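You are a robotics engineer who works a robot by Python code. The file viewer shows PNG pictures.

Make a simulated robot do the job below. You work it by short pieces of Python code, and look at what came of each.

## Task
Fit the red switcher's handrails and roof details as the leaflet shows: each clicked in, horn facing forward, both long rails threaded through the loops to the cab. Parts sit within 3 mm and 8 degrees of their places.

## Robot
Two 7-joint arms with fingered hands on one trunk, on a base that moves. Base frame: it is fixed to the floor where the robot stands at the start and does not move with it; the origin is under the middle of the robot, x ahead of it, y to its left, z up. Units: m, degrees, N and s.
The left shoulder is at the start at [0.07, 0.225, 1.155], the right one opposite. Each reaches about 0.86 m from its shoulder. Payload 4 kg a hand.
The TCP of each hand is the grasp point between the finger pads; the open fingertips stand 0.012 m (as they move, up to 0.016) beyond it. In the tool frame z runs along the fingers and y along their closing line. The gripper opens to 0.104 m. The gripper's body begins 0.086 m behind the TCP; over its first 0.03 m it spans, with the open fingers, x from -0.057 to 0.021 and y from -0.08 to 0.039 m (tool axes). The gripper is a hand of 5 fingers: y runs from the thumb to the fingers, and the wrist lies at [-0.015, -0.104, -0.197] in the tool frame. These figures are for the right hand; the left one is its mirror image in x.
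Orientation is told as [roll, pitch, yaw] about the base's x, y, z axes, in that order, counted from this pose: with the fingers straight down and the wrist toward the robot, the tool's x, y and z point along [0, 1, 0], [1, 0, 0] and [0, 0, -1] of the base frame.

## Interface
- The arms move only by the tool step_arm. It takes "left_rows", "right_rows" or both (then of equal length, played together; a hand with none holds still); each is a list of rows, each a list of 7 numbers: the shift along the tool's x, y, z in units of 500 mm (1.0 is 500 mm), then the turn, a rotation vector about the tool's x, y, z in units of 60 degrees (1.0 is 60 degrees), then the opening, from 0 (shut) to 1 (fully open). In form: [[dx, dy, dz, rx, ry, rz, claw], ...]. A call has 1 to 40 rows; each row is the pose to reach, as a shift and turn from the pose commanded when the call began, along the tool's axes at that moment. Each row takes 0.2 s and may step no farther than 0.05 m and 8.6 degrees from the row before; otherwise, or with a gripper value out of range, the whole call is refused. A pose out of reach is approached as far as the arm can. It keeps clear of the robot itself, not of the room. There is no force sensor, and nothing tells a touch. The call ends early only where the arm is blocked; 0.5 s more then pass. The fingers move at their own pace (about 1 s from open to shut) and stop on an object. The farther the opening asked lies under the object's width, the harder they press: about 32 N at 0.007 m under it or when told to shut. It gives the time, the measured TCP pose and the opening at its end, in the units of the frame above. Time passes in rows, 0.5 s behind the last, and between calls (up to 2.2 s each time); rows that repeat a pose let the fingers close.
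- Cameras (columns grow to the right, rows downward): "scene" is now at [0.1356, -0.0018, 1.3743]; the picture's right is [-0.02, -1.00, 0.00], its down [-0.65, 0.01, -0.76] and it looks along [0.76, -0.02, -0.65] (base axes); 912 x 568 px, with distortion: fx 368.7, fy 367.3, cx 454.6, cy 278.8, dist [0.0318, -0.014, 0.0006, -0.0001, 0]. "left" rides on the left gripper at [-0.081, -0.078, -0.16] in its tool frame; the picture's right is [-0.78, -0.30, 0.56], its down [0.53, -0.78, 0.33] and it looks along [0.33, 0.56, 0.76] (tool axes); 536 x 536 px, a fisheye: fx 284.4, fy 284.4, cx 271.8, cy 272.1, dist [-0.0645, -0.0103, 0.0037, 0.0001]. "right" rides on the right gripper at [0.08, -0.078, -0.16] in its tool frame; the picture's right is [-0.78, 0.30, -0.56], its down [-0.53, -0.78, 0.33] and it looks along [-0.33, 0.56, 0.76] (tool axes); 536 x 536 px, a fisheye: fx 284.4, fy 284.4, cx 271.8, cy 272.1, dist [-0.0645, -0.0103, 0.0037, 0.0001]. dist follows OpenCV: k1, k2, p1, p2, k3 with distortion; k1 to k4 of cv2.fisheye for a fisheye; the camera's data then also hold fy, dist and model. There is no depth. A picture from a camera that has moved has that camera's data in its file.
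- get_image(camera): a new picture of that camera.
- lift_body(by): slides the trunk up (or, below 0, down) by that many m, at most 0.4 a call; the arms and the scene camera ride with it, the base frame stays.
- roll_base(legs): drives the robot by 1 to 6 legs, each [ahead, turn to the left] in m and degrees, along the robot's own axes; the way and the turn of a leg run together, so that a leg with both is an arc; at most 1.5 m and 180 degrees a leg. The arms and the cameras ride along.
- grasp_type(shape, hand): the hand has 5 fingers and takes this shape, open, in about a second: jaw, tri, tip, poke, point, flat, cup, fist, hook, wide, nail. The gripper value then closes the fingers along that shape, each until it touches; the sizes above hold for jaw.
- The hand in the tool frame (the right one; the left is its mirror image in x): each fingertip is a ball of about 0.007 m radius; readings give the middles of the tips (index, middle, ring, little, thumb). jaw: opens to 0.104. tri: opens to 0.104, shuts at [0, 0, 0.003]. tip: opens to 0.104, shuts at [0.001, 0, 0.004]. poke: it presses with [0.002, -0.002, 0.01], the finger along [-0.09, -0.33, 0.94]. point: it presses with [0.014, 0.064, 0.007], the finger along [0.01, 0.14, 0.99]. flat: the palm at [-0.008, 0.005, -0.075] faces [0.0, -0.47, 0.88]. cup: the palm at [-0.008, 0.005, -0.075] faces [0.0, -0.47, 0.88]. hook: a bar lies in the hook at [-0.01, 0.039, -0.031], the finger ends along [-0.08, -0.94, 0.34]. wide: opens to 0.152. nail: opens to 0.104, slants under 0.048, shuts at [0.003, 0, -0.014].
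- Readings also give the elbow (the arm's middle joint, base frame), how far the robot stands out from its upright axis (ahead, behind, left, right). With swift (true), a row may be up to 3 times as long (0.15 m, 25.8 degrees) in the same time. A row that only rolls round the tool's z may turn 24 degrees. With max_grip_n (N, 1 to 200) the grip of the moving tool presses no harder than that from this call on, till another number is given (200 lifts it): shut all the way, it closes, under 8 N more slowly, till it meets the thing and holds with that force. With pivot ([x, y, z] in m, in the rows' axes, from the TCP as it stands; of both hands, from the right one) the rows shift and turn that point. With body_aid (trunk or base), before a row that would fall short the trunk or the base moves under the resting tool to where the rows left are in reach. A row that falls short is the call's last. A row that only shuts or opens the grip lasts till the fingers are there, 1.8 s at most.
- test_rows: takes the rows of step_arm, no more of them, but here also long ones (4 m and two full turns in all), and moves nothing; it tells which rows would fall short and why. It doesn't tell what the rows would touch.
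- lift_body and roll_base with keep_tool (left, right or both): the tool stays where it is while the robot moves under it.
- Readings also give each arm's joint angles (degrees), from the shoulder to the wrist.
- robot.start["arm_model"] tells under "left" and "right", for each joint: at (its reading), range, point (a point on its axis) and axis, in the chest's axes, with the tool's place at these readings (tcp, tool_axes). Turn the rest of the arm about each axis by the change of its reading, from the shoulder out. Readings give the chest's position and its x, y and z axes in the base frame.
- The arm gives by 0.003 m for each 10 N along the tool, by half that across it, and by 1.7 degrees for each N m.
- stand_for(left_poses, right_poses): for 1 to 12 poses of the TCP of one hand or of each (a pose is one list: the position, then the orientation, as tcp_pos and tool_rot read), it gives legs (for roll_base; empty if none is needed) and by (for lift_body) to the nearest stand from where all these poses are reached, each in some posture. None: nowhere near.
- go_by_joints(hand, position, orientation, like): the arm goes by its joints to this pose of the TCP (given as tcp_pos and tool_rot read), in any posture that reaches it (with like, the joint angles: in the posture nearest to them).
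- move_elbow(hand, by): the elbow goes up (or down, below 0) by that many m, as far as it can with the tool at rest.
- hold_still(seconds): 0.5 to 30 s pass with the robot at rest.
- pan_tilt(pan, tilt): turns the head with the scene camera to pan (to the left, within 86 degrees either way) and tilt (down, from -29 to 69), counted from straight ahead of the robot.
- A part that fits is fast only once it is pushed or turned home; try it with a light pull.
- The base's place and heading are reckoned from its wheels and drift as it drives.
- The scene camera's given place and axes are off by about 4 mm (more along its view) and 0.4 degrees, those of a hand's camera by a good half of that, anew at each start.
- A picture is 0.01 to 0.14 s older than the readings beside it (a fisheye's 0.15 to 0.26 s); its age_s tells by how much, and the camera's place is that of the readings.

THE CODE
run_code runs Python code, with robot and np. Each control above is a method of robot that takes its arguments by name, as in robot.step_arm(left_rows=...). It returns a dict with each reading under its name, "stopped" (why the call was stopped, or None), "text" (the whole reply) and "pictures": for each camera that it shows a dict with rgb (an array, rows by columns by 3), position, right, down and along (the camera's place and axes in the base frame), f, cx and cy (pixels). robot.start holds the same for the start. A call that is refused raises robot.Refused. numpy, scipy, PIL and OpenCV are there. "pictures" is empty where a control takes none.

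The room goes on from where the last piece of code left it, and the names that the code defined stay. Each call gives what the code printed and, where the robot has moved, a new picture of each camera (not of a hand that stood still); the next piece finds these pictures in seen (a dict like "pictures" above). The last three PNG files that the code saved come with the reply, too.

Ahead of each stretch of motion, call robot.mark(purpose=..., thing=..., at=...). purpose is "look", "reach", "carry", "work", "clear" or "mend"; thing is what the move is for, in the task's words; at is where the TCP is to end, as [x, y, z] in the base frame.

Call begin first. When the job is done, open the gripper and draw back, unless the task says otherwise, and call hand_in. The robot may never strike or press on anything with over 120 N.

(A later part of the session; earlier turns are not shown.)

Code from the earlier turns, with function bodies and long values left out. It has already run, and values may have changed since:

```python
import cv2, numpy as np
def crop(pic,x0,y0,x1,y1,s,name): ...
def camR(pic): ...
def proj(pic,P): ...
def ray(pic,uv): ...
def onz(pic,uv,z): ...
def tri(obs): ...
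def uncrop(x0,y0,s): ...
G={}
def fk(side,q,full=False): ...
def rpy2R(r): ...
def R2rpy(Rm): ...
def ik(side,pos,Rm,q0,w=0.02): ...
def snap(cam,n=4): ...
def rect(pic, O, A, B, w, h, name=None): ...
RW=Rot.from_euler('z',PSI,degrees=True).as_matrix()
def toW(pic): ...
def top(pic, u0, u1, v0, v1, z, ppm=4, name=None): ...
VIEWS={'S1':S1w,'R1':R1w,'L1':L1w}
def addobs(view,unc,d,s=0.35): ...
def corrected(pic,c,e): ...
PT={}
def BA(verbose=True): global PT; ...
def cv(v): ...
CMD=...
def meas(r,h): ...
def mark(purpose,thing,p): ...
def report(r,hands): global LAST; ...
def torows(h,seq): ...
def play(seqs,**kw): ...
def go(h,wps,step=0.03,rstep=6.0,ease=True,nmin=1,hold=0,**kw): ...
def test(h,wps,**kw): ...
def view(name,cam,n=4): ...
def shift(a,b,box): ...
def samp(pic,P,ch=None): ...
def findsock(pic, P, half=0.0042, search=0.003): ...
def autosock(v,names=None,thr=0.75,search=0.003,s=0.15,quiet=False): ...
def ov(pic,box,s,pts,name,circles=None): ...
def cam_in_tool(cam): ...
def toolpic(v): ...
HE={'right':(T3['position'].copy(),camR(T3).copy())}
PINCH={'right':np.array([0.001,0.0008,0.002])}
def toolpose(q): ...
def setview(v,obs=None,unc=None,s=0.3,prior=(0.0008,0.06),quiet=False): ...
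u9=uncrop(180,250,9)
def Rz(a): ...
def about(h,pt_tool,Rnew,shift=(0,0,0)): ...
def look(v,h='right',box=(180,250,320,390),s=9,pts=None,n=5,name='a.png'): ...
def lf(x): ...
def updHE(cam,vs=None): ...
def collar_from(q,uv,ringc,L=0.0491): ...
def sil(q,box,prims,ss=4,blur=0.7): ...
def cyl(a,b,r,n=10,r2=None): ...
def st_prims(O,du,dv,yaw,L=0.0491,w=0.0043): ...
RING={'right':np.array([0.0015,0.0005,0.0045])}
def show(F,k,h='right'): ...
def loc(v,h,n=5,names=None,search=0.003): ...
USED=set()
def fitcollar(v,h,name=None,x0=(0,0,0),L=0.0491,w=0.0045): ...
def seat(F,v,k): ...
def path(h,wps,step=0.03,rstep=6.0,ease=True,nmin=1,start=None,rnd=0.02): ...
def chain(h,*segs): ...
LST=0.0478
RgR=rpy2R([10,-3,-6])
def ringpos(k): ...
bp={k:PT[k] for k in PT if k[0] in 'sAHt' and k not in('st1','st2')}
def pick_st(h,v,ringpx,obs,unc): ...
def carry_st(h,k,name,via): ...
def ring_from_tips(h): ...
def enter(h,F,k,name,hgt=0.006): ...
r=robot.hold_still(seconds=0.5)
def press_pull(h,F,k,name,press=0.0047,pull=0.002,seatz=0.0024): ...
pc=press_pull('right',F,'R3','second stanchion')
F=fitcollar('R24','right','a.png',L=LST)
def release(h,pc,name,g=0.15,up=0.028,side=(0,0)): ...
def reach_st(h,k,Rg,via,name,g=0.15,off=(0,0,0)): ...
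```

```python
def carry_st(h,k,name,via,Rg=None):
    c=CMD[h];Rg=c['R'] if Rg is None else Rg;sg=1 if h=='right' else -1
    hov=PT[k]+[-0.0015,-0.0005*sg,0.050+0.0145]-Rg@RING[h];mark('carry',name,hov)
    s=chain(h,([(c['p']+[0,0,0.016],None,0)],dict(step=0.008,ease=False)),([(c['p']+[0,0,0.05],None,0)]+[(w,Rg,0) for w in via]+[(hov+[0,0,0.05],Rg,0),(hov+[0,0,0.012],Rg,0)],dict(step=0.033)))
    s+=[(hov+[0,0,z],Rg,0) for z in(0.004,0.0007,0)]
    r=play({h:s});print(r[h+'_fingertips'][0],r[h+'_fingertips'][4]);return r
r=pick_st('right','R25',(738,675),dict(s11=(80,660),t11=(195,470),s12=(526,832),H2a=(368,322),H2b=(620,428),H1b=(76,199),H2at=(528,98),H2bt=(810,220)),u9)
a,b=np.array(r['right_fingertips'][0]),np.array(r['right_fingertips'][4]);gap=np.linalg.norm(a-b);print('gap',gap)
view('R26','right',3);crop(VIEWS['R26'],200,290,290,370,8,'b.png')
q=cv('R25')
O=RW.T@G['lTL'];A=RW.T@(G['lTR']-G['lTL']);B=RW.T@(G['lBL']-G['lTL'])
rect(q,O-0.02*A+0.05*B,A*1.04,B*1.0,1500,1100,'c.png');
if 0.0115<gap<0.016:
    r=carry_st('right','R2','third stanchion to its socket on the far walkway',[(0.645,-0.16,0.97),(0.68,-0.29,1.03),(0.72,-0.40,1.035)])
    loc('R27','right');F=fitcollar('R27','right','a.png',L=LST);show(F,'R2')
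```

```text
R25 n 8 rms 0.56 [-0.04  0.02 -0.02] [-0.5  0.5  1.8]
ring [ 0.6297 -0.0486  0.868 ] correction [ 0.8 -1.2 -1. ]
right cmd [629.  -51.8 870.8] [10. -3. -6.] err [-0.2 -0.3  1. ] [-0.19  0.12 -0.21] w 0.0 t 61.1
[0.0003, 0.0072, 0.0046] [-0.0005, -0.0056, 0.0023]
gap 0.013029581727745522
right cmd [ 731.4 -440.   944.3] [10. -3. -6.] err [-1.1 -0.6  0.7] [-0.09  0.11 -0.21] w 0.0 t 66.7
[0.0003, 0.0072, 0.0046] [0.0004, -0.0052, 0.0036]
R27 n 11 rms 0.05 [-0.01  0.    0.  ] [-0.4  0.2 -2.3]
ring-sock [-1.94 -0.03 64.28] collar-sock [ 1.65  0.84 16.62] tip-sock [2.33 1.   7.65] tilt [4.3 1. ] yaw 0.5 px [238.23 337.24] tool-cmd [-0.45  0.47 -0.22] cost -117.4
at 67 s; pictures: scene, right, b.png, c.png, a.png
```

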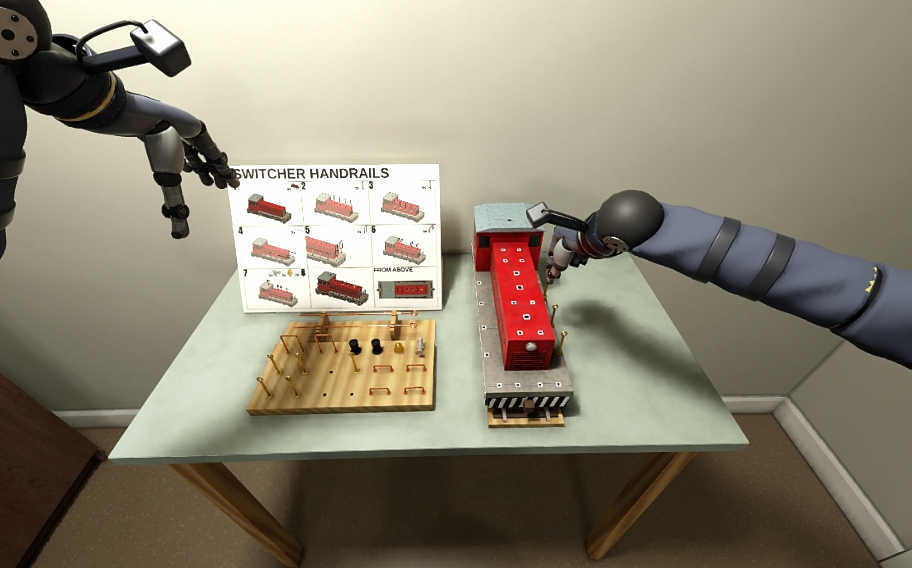

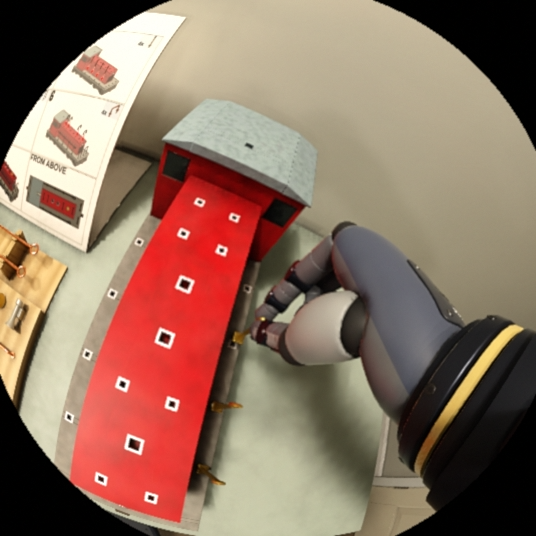

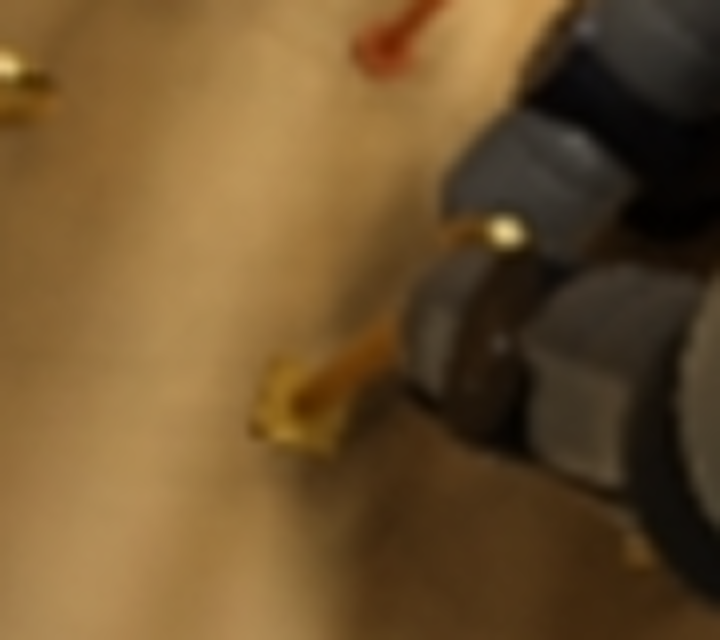

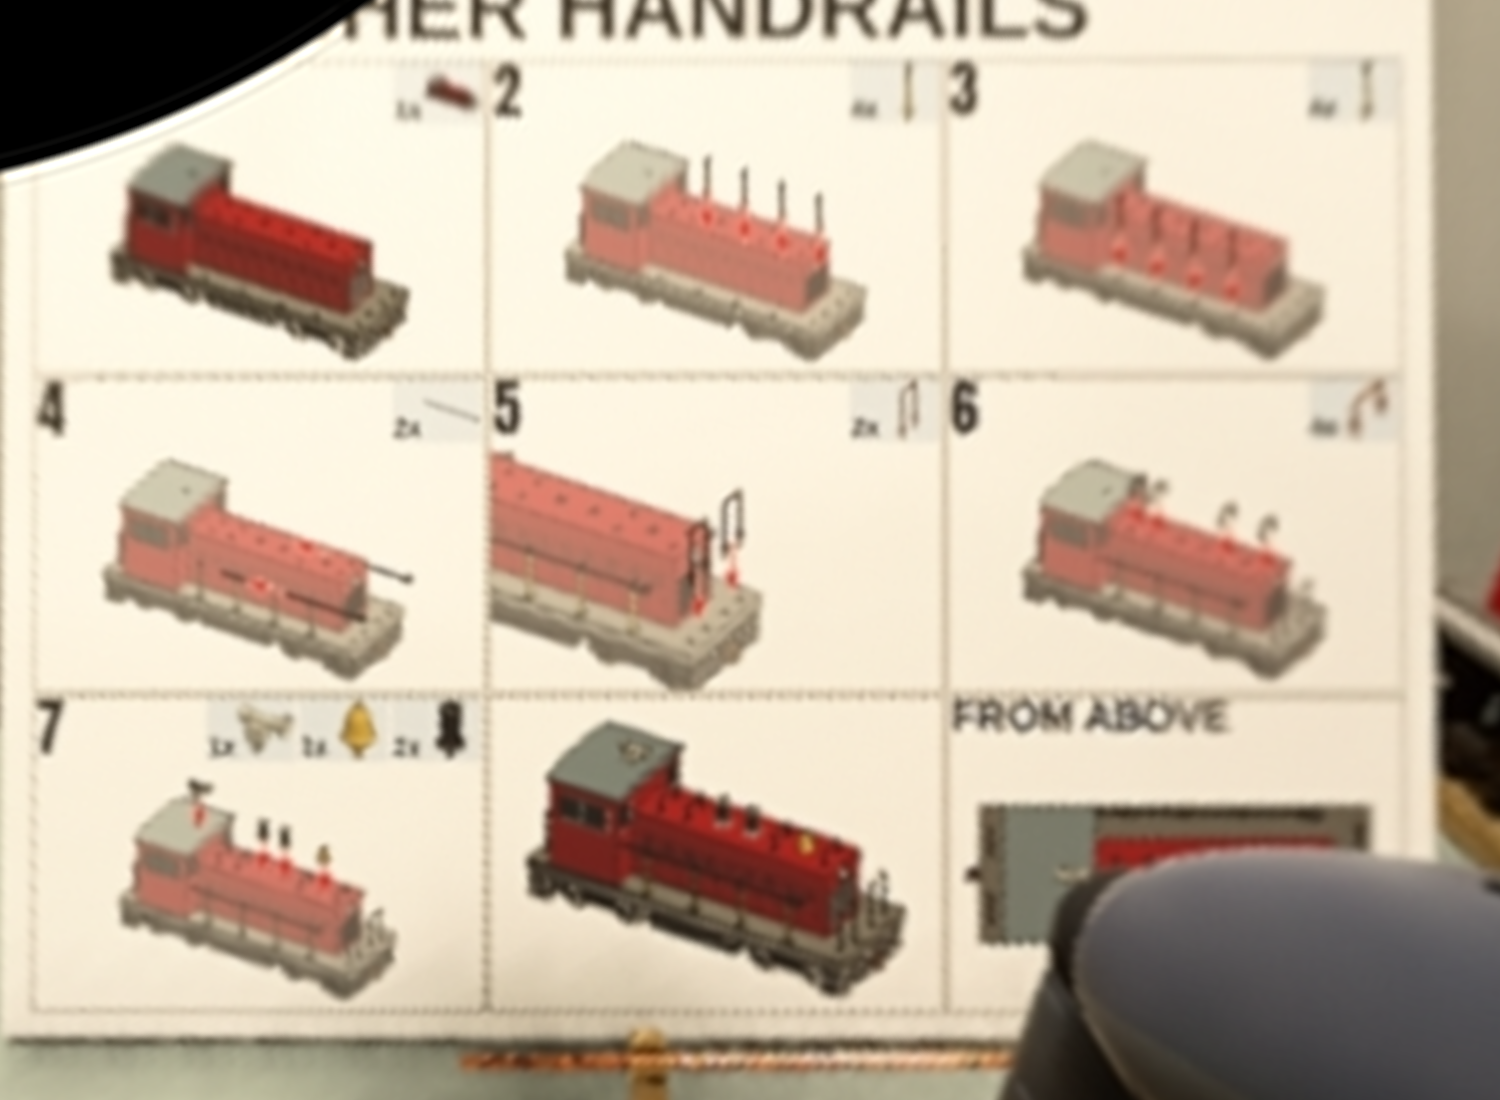

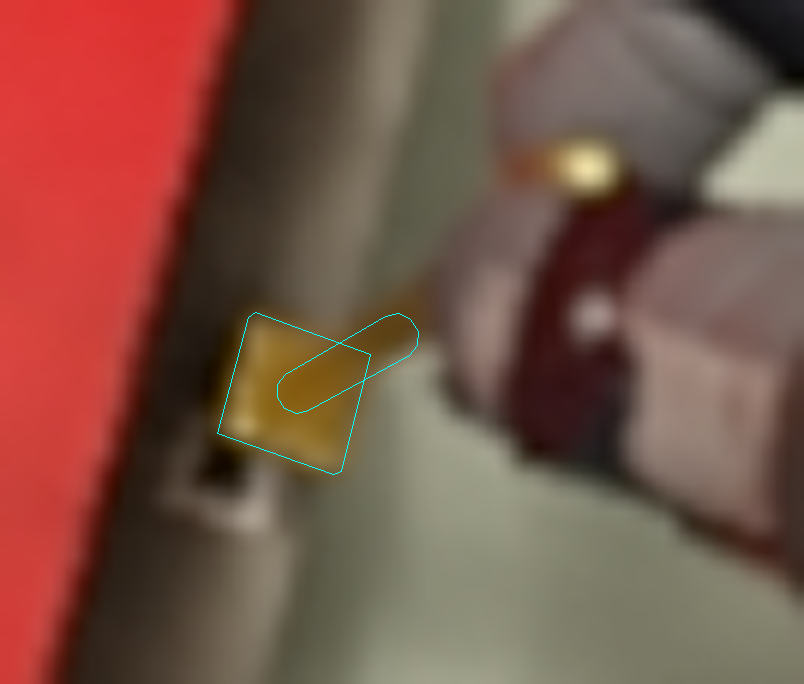

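```python
def enter(h,F,k,name,hgt=0.006):
    c=CMD[h];d=PT[k]-(F['C']+F['ax']*0.007);dz=(PT[k][2]+hgt)-F['C'][2];p=c['p']+[d[0],d[1],dz];mark('carry',name,p)
    z1=max(min((PT[k][2]+0.0135)-F['C'][2],0),dz)
    zs=[z1*0.7,z1+(dz-z1)*0.15,z1+(dz-z1)*0.5,z1+(dz-z1)*0.85,dz]
    r=play({h:[(c['p']+[d[0],d[1],z],c['R'],0) for z in zs]});print(r[h+'_fingertips'][0],r[h+'_fingertips'][4]);return r
px0=F['px'];enter('right',F,'R2','third stanchion into its socket')
loc('R28','right');F=fitcollar('R28','right','b.png',L=LST);show(F,'R2');seat(F,'R28','R2')
if np.abs(F['px']-px0).max()<1.6 and np.abs((F['C']-PT['R2'])[:2]).max()<0.0012:
    pc=press_pull('right',F,'R2','third stanchion')
    loc('R29','right');F=fitcollar('R29','right','a.png',L=LST);show(F,'R2');seat(F,'R29','R2')
```

```text
right cmd [ 729.2 -441.   933.7] [10. -3. -6.] err [0.3 1.  1.2] [-0.09  0.11 -0.21] w 0.0 t 68.1
[0.0003, 0.0072, 0.0046] [0.0008, -0.0038, 0.0034]
R28 n 11 rms 0.07 [-0.01  0.07  0.1 ] [ 1.  -0.9 -1.9]
ring-sock [-3.46 -0.71 53.05] collar-sock [0.47 0.05 5.42] tip-sock [ 1.21  0.2  -3.55] tilt [4.7 0.9] yaw -1.0 px [238.47 336.94] tool-cmd [ 0.21  0.75 -0.83] cost -124.0
collar if on the socket axis: [0.18 0.26 6.18]
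right cmd [ 731.3 -440.5  932.7] [10. -3. -6.] err [-1.  -0.6 -1.2] [-0.09  0.11 -0.11] w 0.0 t 70.1
[0.0017, 0.0072, 0.0039] [-0.0004, -0.0048, 0.003]
R29 n 11 rms 0.07 [0.02 0.02 0.01] [ 0.9  0.3 -2.1]
ring-sock [-2.44 -0.11 50.01] collar-sock [ 0.06 -0.03  2.28] tip-sock [ 0.54 -0.02 -6.71] tilt [3.  0.1] yaw 1.6 px [238.83 338.7 ] tool-cmd [-0.85  0.92 -2.85] cost -122.7
collar if on the socket axis: [0.   0.01 2.43]
at 70 s; pictures: scene, right, b.png, a.png
```

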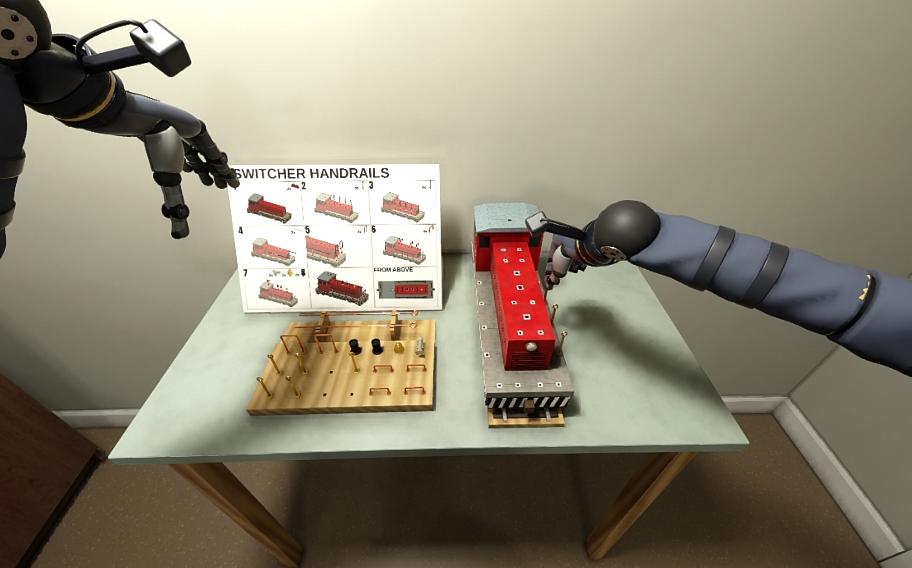

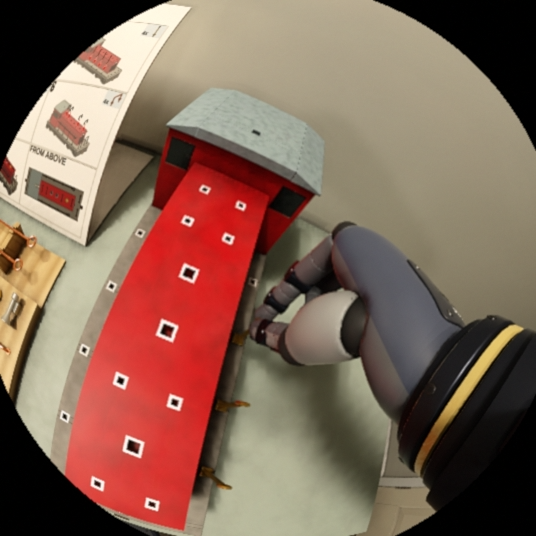

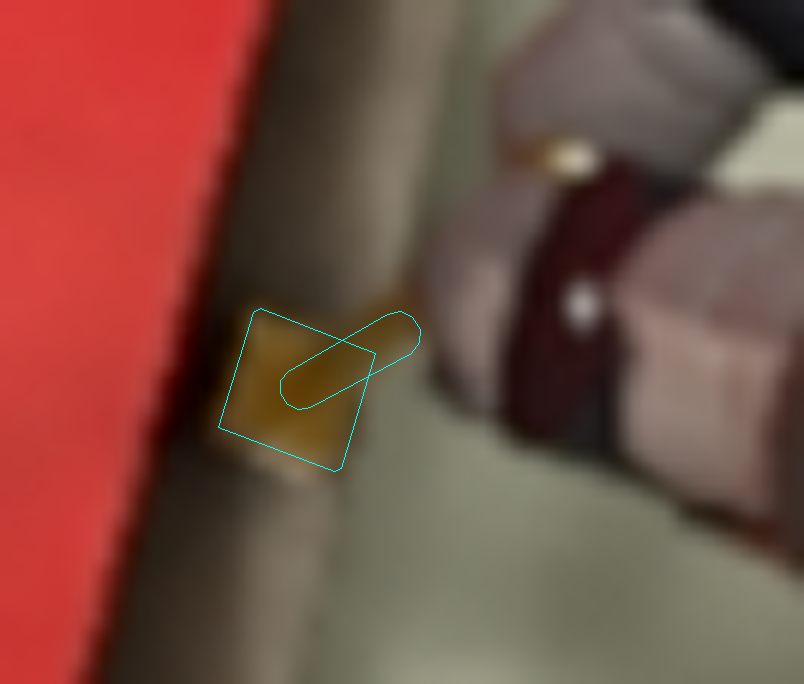

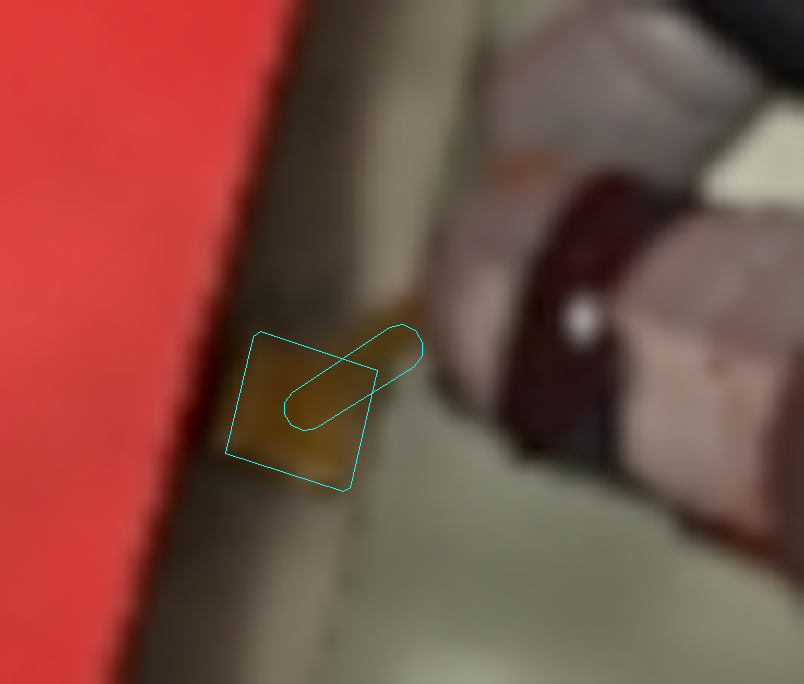

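```python
USED.add('R2')
def hand_caps(op=0.0,sg=1):
    # index, curled middle finger and thumb as chains of (centre, radius), tool frame; op = extra opening at the index tip
    I=[((1.5,6.8+op,4),6.5),((2.5,16+op*.8,-10),8),((5,26+op*.55,-32),9),((10,28,-72),10.5)]
    M=[((-9,-4,-52),7),((-9,5,-30),8),((-8,24,-32),9),((-7,29,-75),10.5)]
    T=[((0.5,-6.5-op,3),7.5),((0,-18-op*.8,-12),9),((0,-35-op*.4,-38),12),((0,-45,-80),20)]
    out=[]
    for ch in(I,M,T):
        for (a,ra),(b,rb) in zip(ch,ch[1:]):
            for t in np.linspace(0,1,8): out.append(np.r_[(np.array(a)*(1-t)+np.array(b)*t)*[sg,1,1],ra*(1-t)+rb*t]/1000)
    return np.array(out)
def boxdist(P,lo,hi): return np.linalg.norm(np.maximum(np.maximum(np.array(lo)-P,P-np.array(hi)),0),axis=1)
BOXES={'cab':([.8297,-.4415,.877],[.92,-.3155,.978]),'roof':([.8255,-.4455,.976],[.925,-.3115,.980]),'roof2':([.8255,-.42,.976],[.925,-.337,.988]),'hood':([.5807,-.4125,.877],[.83,-.3443,.9512])}
def clear(p,Rm,op=0,sg=1):
    H=hand_caps(op,sg);P=p+H[:,:3]@Rm.T
    return {k:round(float((boxdist(P,*b)-H[:,3]).min()*1000),1) for k,b in BOXES.items()}
for rp in[(10,-3,-6),(20,-3.5,-7),(23,-3.5,-7),(26,-3.5,-7)]:
    Rm=rpy2R(rp);p=PT['R1']+[0,0,0.05]-Rm@RING['right'];print(rp,clear(p,Rm),clear(p,Rm,6))
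RgR1=rpy2R([24,-3.5,-7])
release('right',pc,'third stanchion')
reach_st('right','13',RgR1,[(0.722,-0.425,0.99),(0.68,-0.30,1.005),(0.636,-0.135,0.93)],'fourth stanchion',off=(0,-0.0005,0))
q=look('R30',pts=bp)
```

```text
(10, -3, -6) {'cab': 3.5, 'roof': -1.0, 'roof2': 15.5, 'hood': 17.9} {'cab': 0.6, 'roof': -3.1, 'roof2': 15.0, 'hood': 17.3}
(20, -3.5, -7) {'cab': 6.8, 'roof': 2.5, 'roof2': 23.7, 'hood': 17.8} {'cab': 4.3, 'roof': 0.8, 'roof2': 23.2, 'hood': 17.1}
(23, -3.5, -7) {'cab': 7.9, 'roof': 4.2, 'roof2': 25.8, 'hood': 17.8} {'cab': 5.5, 'roof': 2.7, 'roof2': 25.3, 'hood': 17.0}
(26, -3.5, -7) {'cab': 9.0, 'roof': 6.1, 'roof2': 27.9, 'hood': 17.7} {'cab': 6.9, 'roof': 4.8, 'roof2': 27.5, 'hood': 17.0}
right cmd [ 731.3 -440.5  958.7] [10. -3. -6.] err [-0.9 -1.2  1.2] [-0.09  0.11 -0.21] w 0.0145 t 71.5
right cmd [628.5 -96.7 870.7] [24.  -3.5 -7. ] err [1.2 0.7 0.4] [-0.07  0.21 -0.01] w 0.0145 t 75.7
at 76 s; pictures: scene, right, a.png
```

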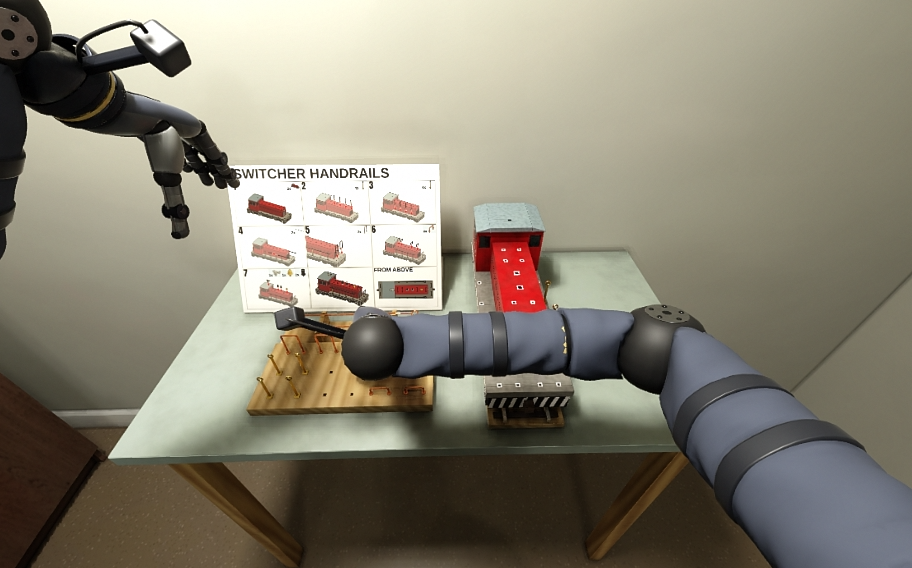

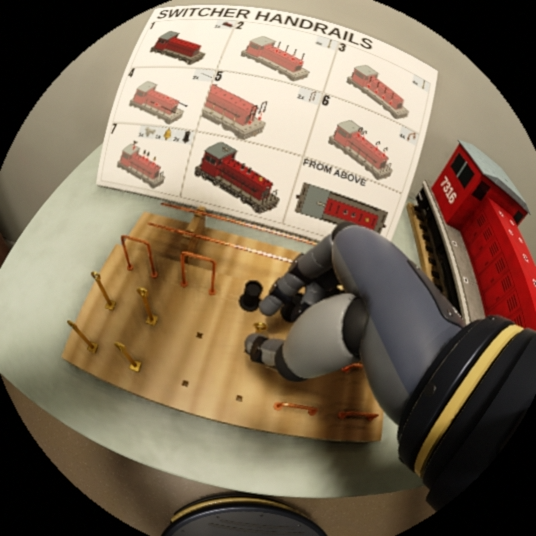

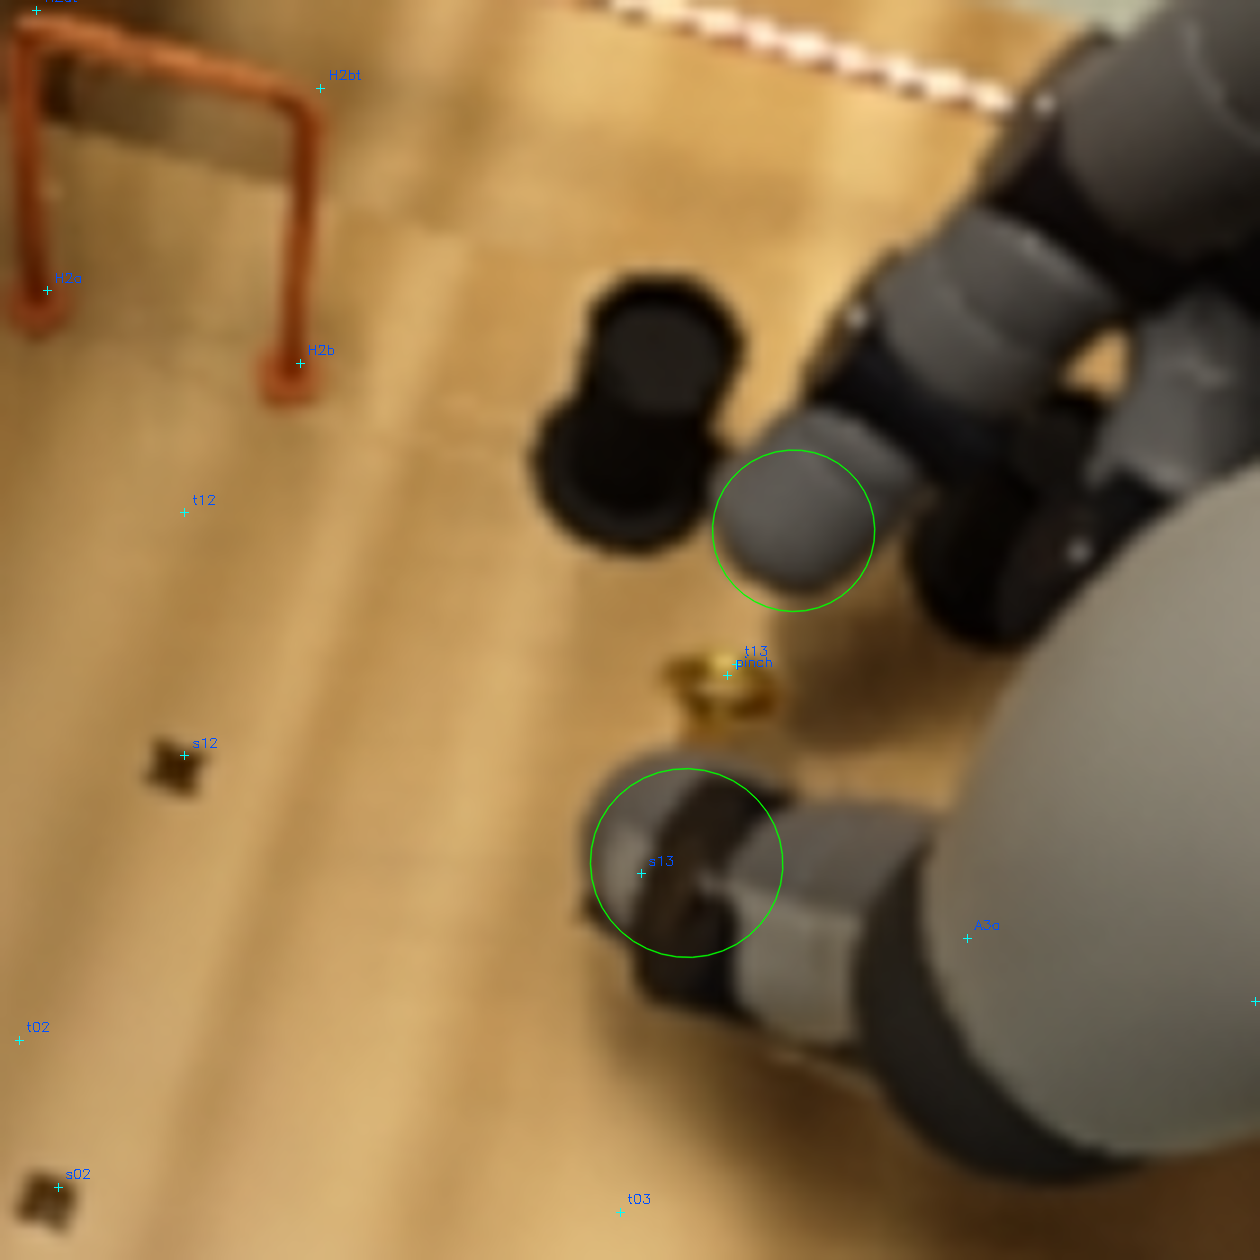

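```python
for i in(0,1):
    for j in range(4):
        PT[f's{i}{j}']=np.array([0.5840+0.045*i,0.0413-0.045*j,0.8192]);PT[f'h{i}{j}']=PT[f's{i}{j}']-[0,0,0.002];PT[f't{i}{j}']=PT[f's{i}{j}']+[0,0,0.0488]
r=pick_st('right','R30',(721,690),dict(h12=(175,768),h02=(47,1202),H2a=(37,305),H2b=(290,377),H2at=(27,28),H2bt=(310,106),k1top=(664,348)),u9)
a,b=np.array(r['right_fingertips'][0]),np.array(r['right_fingertips'][4]);gap=np.linalg.norm(a-b);print('gap',gap)
view('R31','right',3);crop(VIEWS['R31'],200,290,290,370,8,'b.png')
c=CMD['right'];hov=PT['R1']+[-0.004,-0.0005,0.0645]-RgR1@RING['right']
wps=[(c['p']+[0,0,0.05],None,0),((0.65,-0.19,0.975),None,0),((0.70,-0.30,1.03),None,0),((0.75,-0.41,1.035),None,0),(hov+[-0.012,-0.008,0.05],None,0),(hov+[-0.003,-0.002,0.012],None,0)]
test('right',wps+[(hov-[0,0,0.02],None,0)])
s=chain('right',([(c['p']+[0,0,0.016],None,0)],dict(step=0.008,ease=False)),(wps,dict(step=0.033)))
s+=[(hov+[0,0,z],RgR1,0) for z in(0.004,0.0007,0)]
print([min(clear(p,Rm).values()) for p,Rm,g in s])
if 0.0115<gap<0.016:
    mark('carry','fourth stanchion to the far socket by the cab',hov)
    r=play({'right':s});print(r['right_fingertips'][0],r['right_fingertips'][4])
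    q=loc('R32','right');ov(q,(215,295,295,375),13,{'R1':PT['R1']},'a.png')
```

```text
R30 n 7 rms 0.25 [ 0.02  0.   -0.04] [ 0.8 -0.8  1.8]
ring [ 0.6286 -0.0938  0.868 ] correction [-0.2  0.  -2.4]
right cmd [628.3 -96.7 868.3] [24.  -3.5 -7. ] err [ 0.1 -0.4  1.7] [-0.01 -0.1  -0.1 ] w 0.0002 t 77.3
[0.0011, 0.0081, 0.0056] [0.0001, -0.0058, 0.0039]
gap 0.014039230748157107
every row is in reach
right fingertips at the last pose, as now bent (base frame): [[0.869, -0.271, 0.92], [0.856, -0.304, 0.968], [0.855, -0.323, 0.969], [0.855, -0.335, 0.969], [0.855, -0.273, 0.92]]
[197.4, 197.4, 197.7, 198.8, 195.2, 180.3, 164.8, 149.7, 134.1, 117.2, 103.6, 93.5, 83.2, 74.2, 70.5, 71.8, 72.9, 62.9, 48.2, 35.2, 23.7, 16.2, 11.3, 6.3, 6.3, 6.3]
right cmd [ 788.8 -440.7  943.8] [24.  -3.5 -7. ] err [-0.8 -0.4  0.6] [-0.19  0.12 -0.11] w 0.0002 t 83.0
[0.0017, 0.0075, 0.0039] [-0.0003, -0.0056, 0.003]
R32 n 9 rms 0.07 [-0.01  0.02  0.03] [ 2.  -0.1  0. ]
at 83 s; pictures: scene, right, b.png, a.png
```

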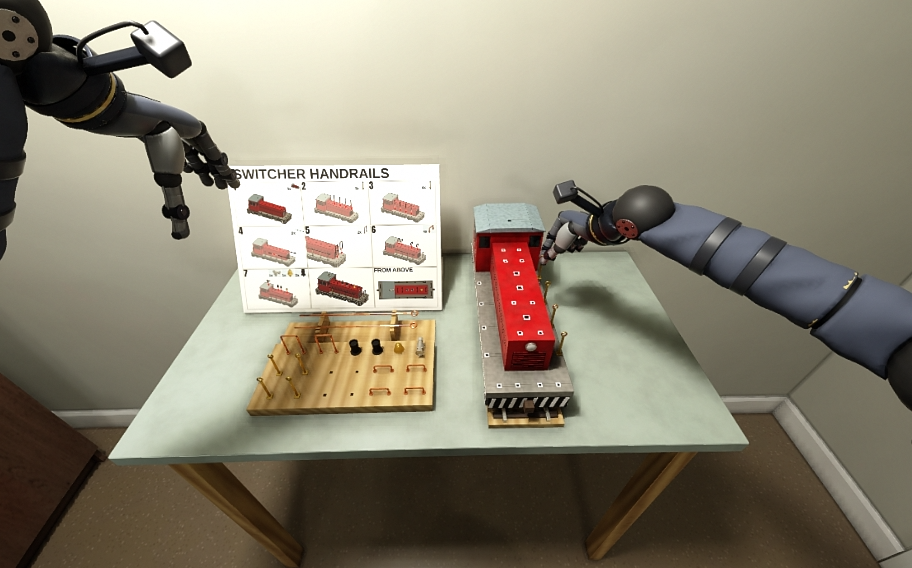

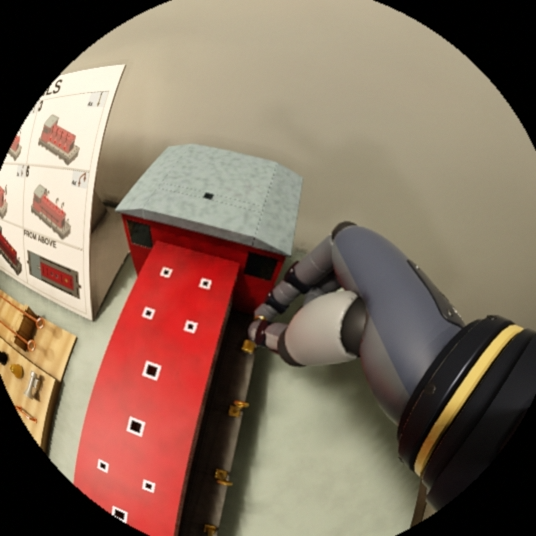

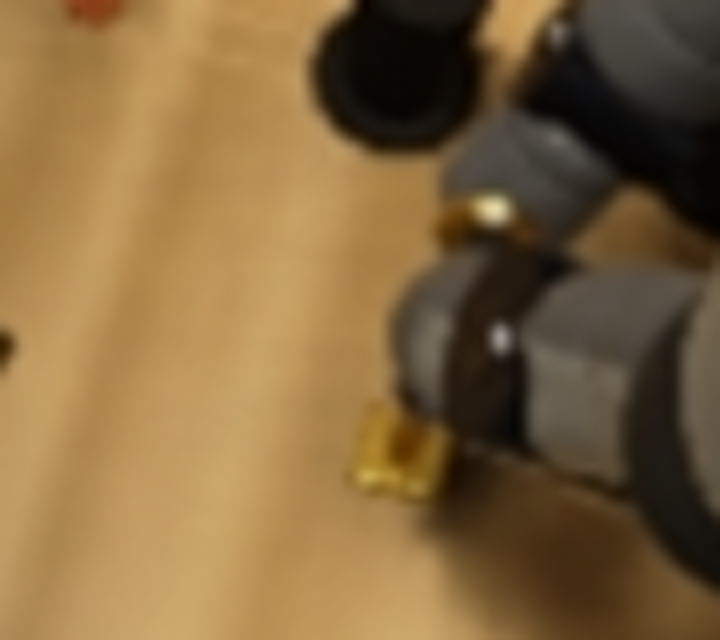

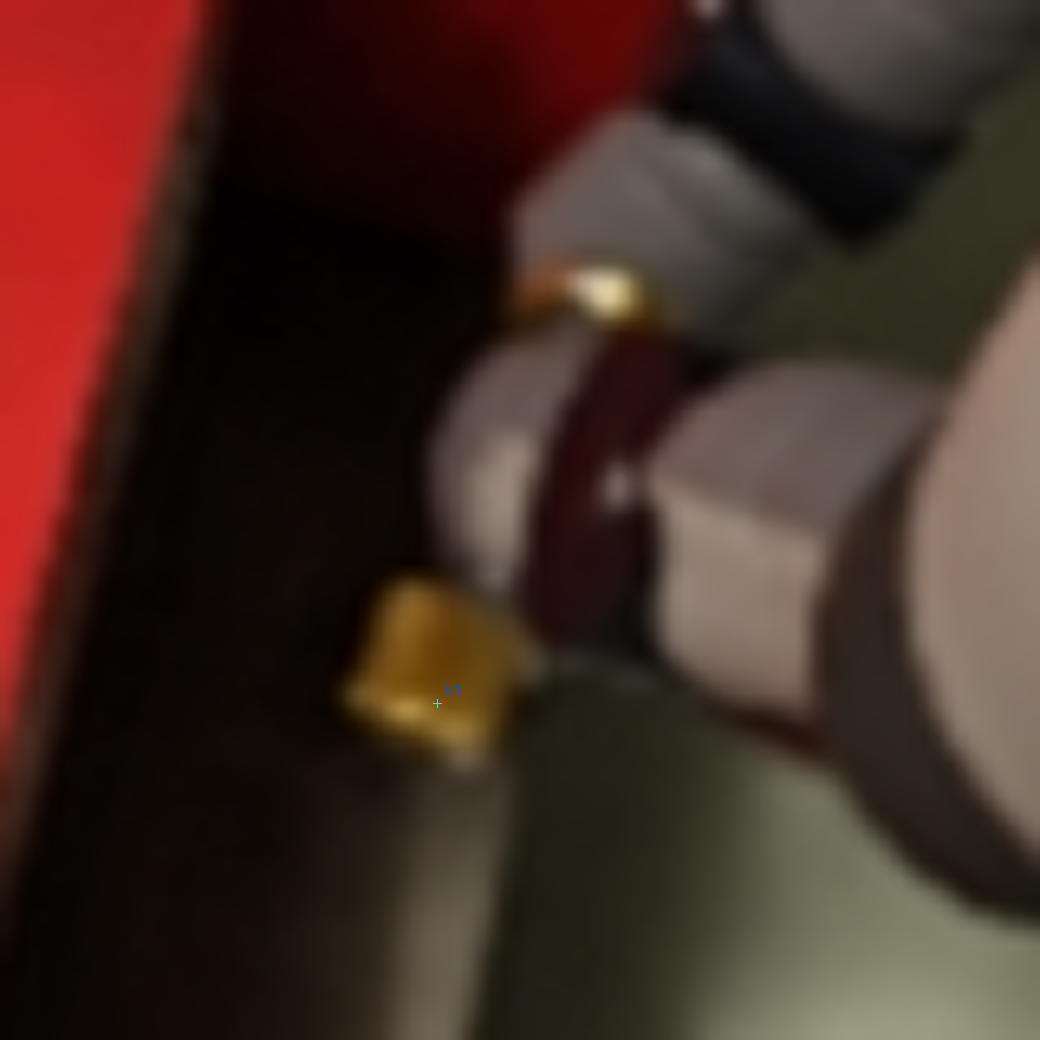

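```python
F=fitcollar('R32','right','b.png',L=LST);show(F,'R1')
px0=F['px'];enter('right',F,'R1','fourth stanchion into its socket');print(clear(CMD['right']['p'],CMD['right']['R']))
loc('R33','right');F=fitcollar('R33','right','a.png',L=LST);show(F,'R1');seat(F,'R33','R1')
```

```text
ring-sock [-4.21 -0.67 63.76] collar-sock [-3.98  1.62 16.02] tip-sock [-3.93  2.05  7.03] tilt [0.3 2.7] yaw -6.4 px [248.03 346.21] tool-cmd [-0.22 -0.16 -0.74] cost -106.2
right cmd [ 792.8 -442.6  933.8] [24.  -3.5 -7. ] err [-0.2 -0.  -0.2] [-0.19  0.12 -0.11] w 0.0002 t 84.3
[0.0017, 0.0075, 0.0039] [-0.0003, -0.0056, 0.003]
{'cab': 9.8, 'roof': 5.7, 'roof2': 27.6, 'hood': 20.2}
R33 n 8 rms 0.04 [0.01 0.03 0.03] [ 1.4 -0.6  1.1]
ring-sock [ 0.01 -2.08 53.64] collar-sock [0.7  0.03 5.9 ] tip-sock [ 0.83  0.43 -3.09] tilt [0.8 2.5] yaw -3.6 px [248.38 345.77] tool-cmd [ 0.06  0.38 -0.84] cost -101.6
collar if on the socket axis: [0.03 0.15 7.62]
at 84 s; pictures: scene, right, b.png, a.png
```

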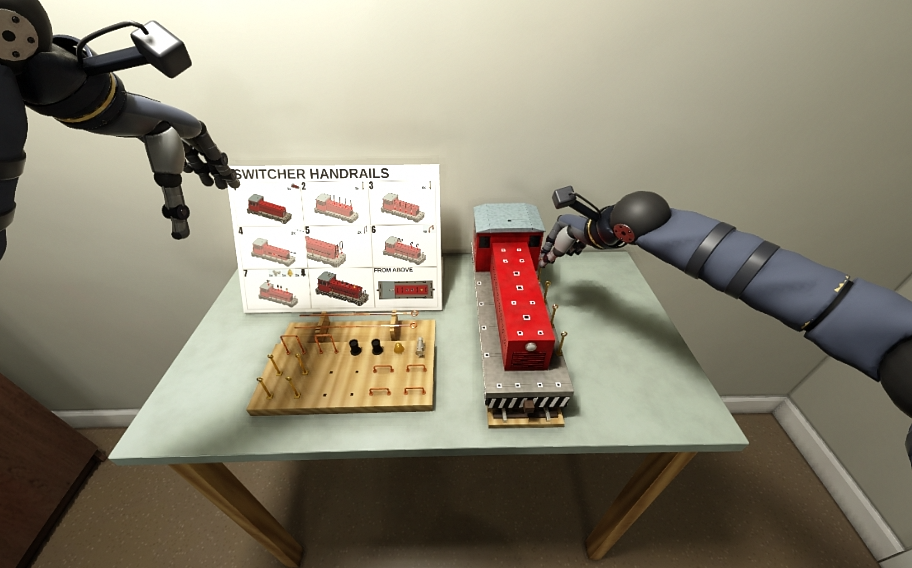

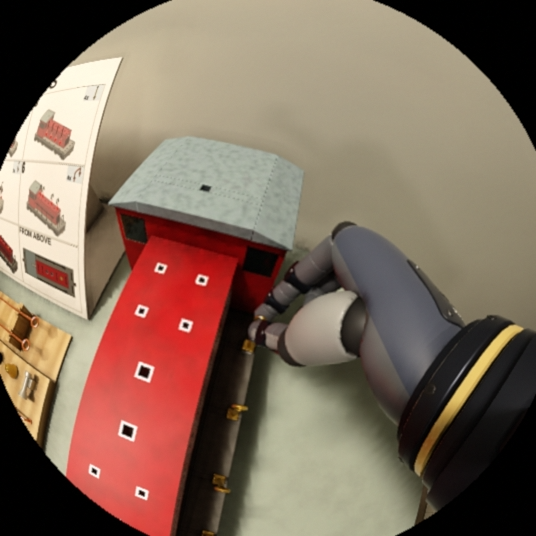

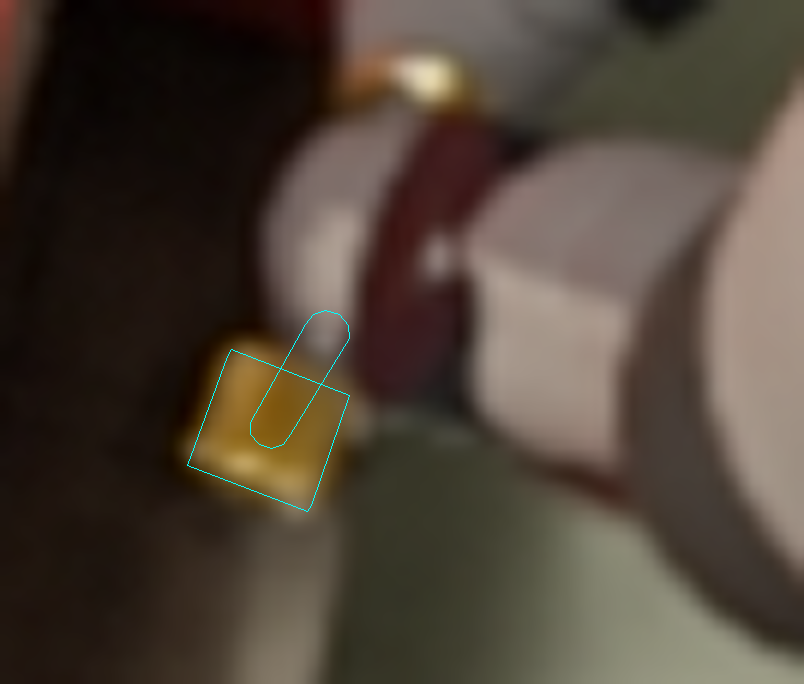

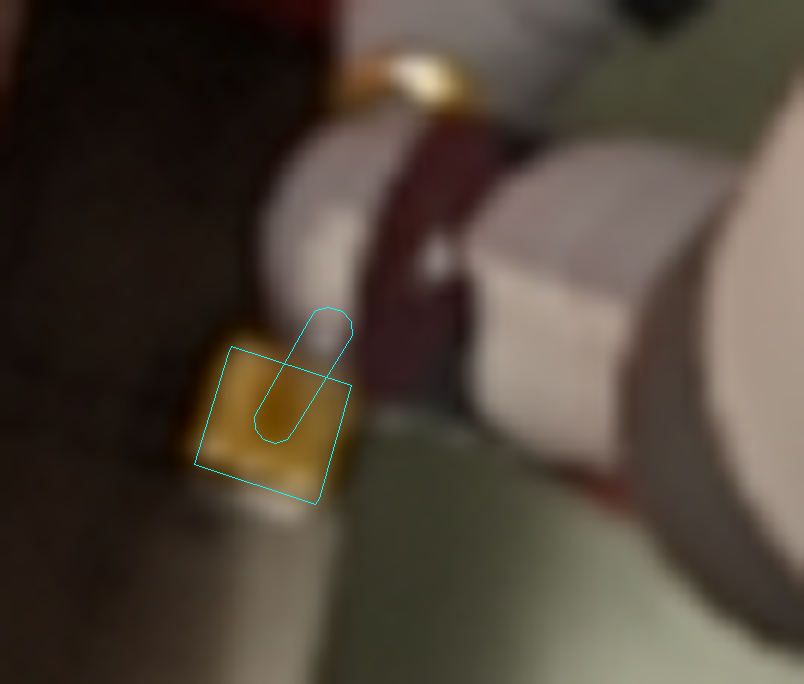

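```python
def press_pull(h,F,k,name,press=0.0047,pull=0.002,seatz=0.0024,dyaw=0,dz=0):
    c=CMD[h];d=(PT[k]-F['O'])*0.6;Rn=Rz(dyaw)@c['R'];pc=about(h,RING[h],Rn,[d[0],d[1],PT[k][2]+seatz-F['C'][2]+dz]);mark('work','press home and pull lightly: '+name,pc)
    s=[(np.r_[(pc[:2]*0.7+0.3*c['p'][:2]),c['p'][2]-0.001],Rn,0)] if abs(dyaw)>1 else []
    s+=path(h,[(pc-[0,0,press],Rn,0)],step=0.0023,ease=False,start=s[-1] if s else None);s+=[s[-1]]
    s+=[(pc+[0,0,z],Rn,0) for z in(-0.001,pull,pull)]
    r=play({h:s});print(r[h+'_fingertips'][0],r[h+'_fingertips'][4]);return pc
pc=press_pull('right',F,'R1','fourth stanchion',dyaw=4,dz=-0.0006)
print(clear(pc,CMD['right']['R']),clear(pc,CMD['right']['R'],6))
loc('R34','right');F=fitcollar('R34','right','a.png',L=LST);show(F,'R1');seat(F,'R34','R1')
crop(VIEWS['R34'],190,380,270,536,8,'b.png')
```

```text
right cmd [ 792.9 -441.4  931.7] [24.  -3.5 -3. ] err [-1.6  1.1 -2. ] [-0.08  0.3  -0.21] w 0.0002 t 86.6
[0.0014, 0.006, 0.0037] [0.002, -0.0062, 0.0027]
{'cab': 7.3, 'roof': 3.7, 'roof2': 25.8, 'hood': 19.4} {'cab': 4.9, 'roof': 2.2, 'roof2': 25.2, 'hood': 19.1}
R34 n 8 rms 0.05 [-0.02  0.03  0.03] [-0.2 -0.3 -1.3]
ring-sock [-0.55 -0.46 49.73] collar-sock [-1.16 -0.02  1.94] tip-sock [-1.28  0.06 -7.06] tilt [-0.7  0.5] yaw -2.2 px [249.91 347.47] tool-cmd [-0.5   0.75 -2.65] cost -103.5
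collar if on the socket axis: [-0.02 -0.16 -1.01]
at 87 s; pictures: scene, right, a.png, b.png
```

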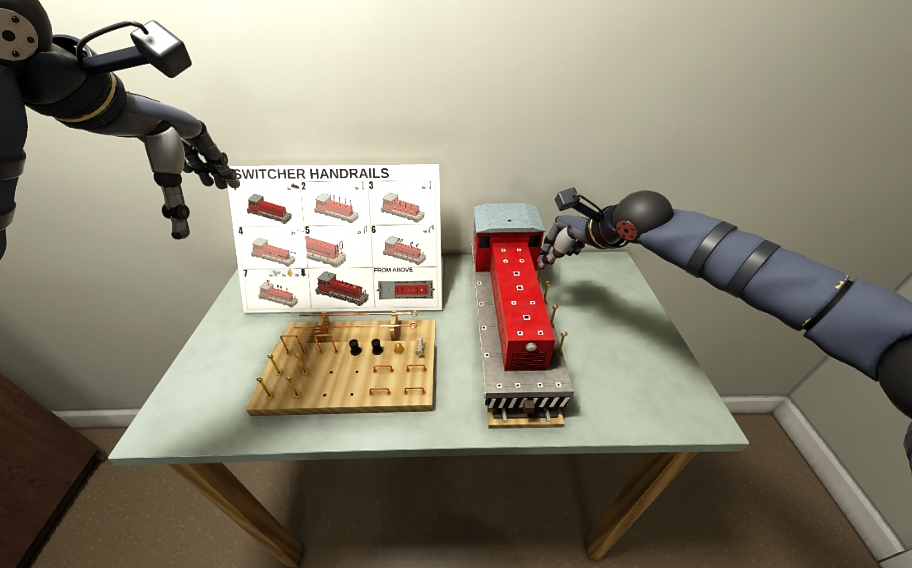

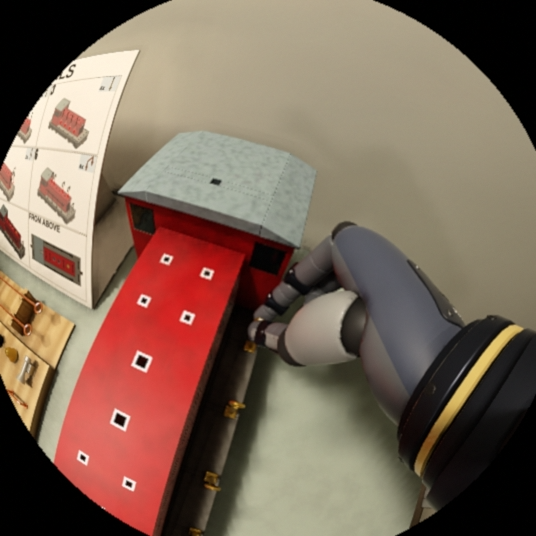

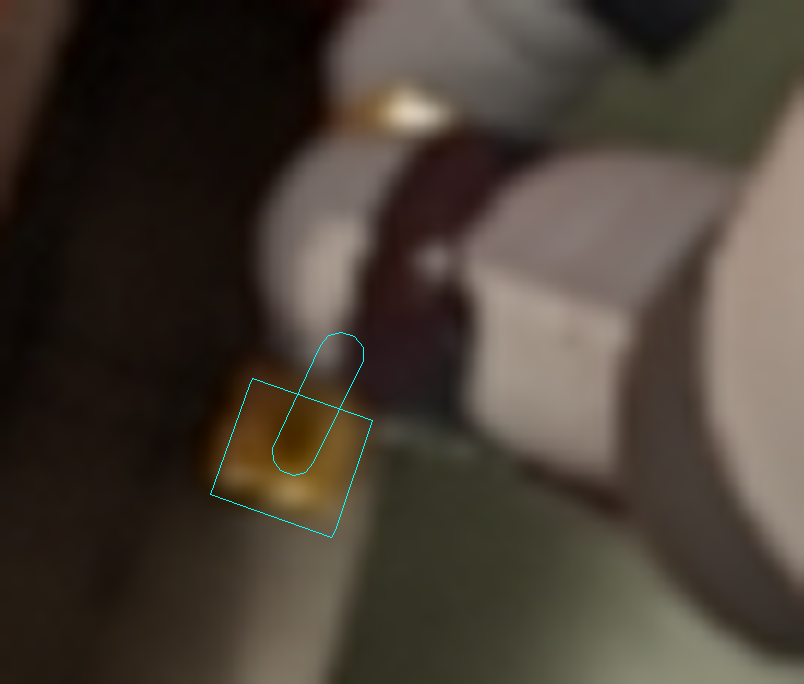

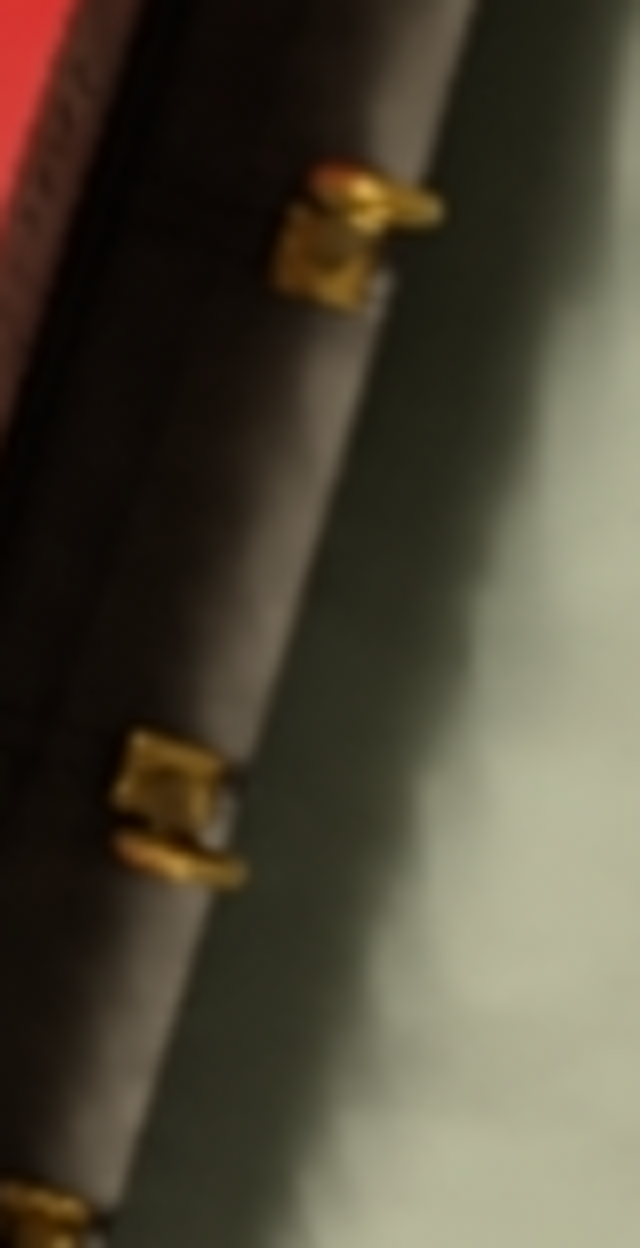

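```python
USED.add('R1')
release('right',pc,'fourth stanchion',g=0.12,up=0.022,side=(-0.003,-0.012))
RgL=rpy2R([-10,-3,6]);RgL1=rpy2R([-24,-3.5,3])
PINCH['left']=PINCH['right']*[-1,1,1];RING['left']=RING['right']*[-1,1,1]
for v in('L2','L3'): setview(v,quiet=True,prior=(0.001,0.06))
updHE('left');print(HE['left'][0])
tg=ringpos('00')-RgL@PINCH['left']+[0,0,0.024]
mark('reach','first near stanchion',tg)
r=robot.grasp_type(shape='tip',hand='left')
sR=path('right',[((0.765,-0.50,0.985),None,0.12),((0.68,-0.58,1.01),(30,-5,0),0.12)],step=0.025)
sL=path('left',[(tg+[0.004,0,0.05],RgL,0.15),(tg+[0,0,0.006],RgL,0.15)],step=0.033)+[(tg+[0,0,0.001],RgL,0.15),(tg,RgL,0.15)]
r=play({'right':sR,'left':sL});print(r['left_fingertips'])
bp={k:PT[k] for k in PT if k[0] in 'sAHth' and k not in('st1','st2','horn')}
q=look('L35','left',box=(220,230,400,400),s=8,pts=bp)
```

```text
right cmd [ 789.9 -453.4  951.7] [24.  -3.5 -3. ] err [0.3 1.7 0.8] [-0.09  0.21 -0.41] w 0.0117 t 88.0
[[ -78.7595  -75.1753 -159.0344]
 [ -78.7971  -74.8762 -158.7285]]
[-0.0788 -0.075  -0.1589]
right cmd [ 680. -580. 1010.] [30. -5.  0.] err [-1.4  0.3  0.3] [-0.2   0.   -0.32] w 0.0117 t 91.9
left cmd [583.3  43.4 895.4] [-10.  -3.   6.] err [-0.5  0.5 -0.1] [ 0.08  0.21 -0.19] w 0.0164 t 91.9
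[[-0.0003, 0.0139, 0.0036], [0.0088, -0.0043, -0.0468], [0.0253, -0.0067, -0.0549], [0.0373, -0.0074, -0.0614], [-0.0005, -0.0169, 0.0029]]
at 92 s; pictures: scene, right, left, a.png
```

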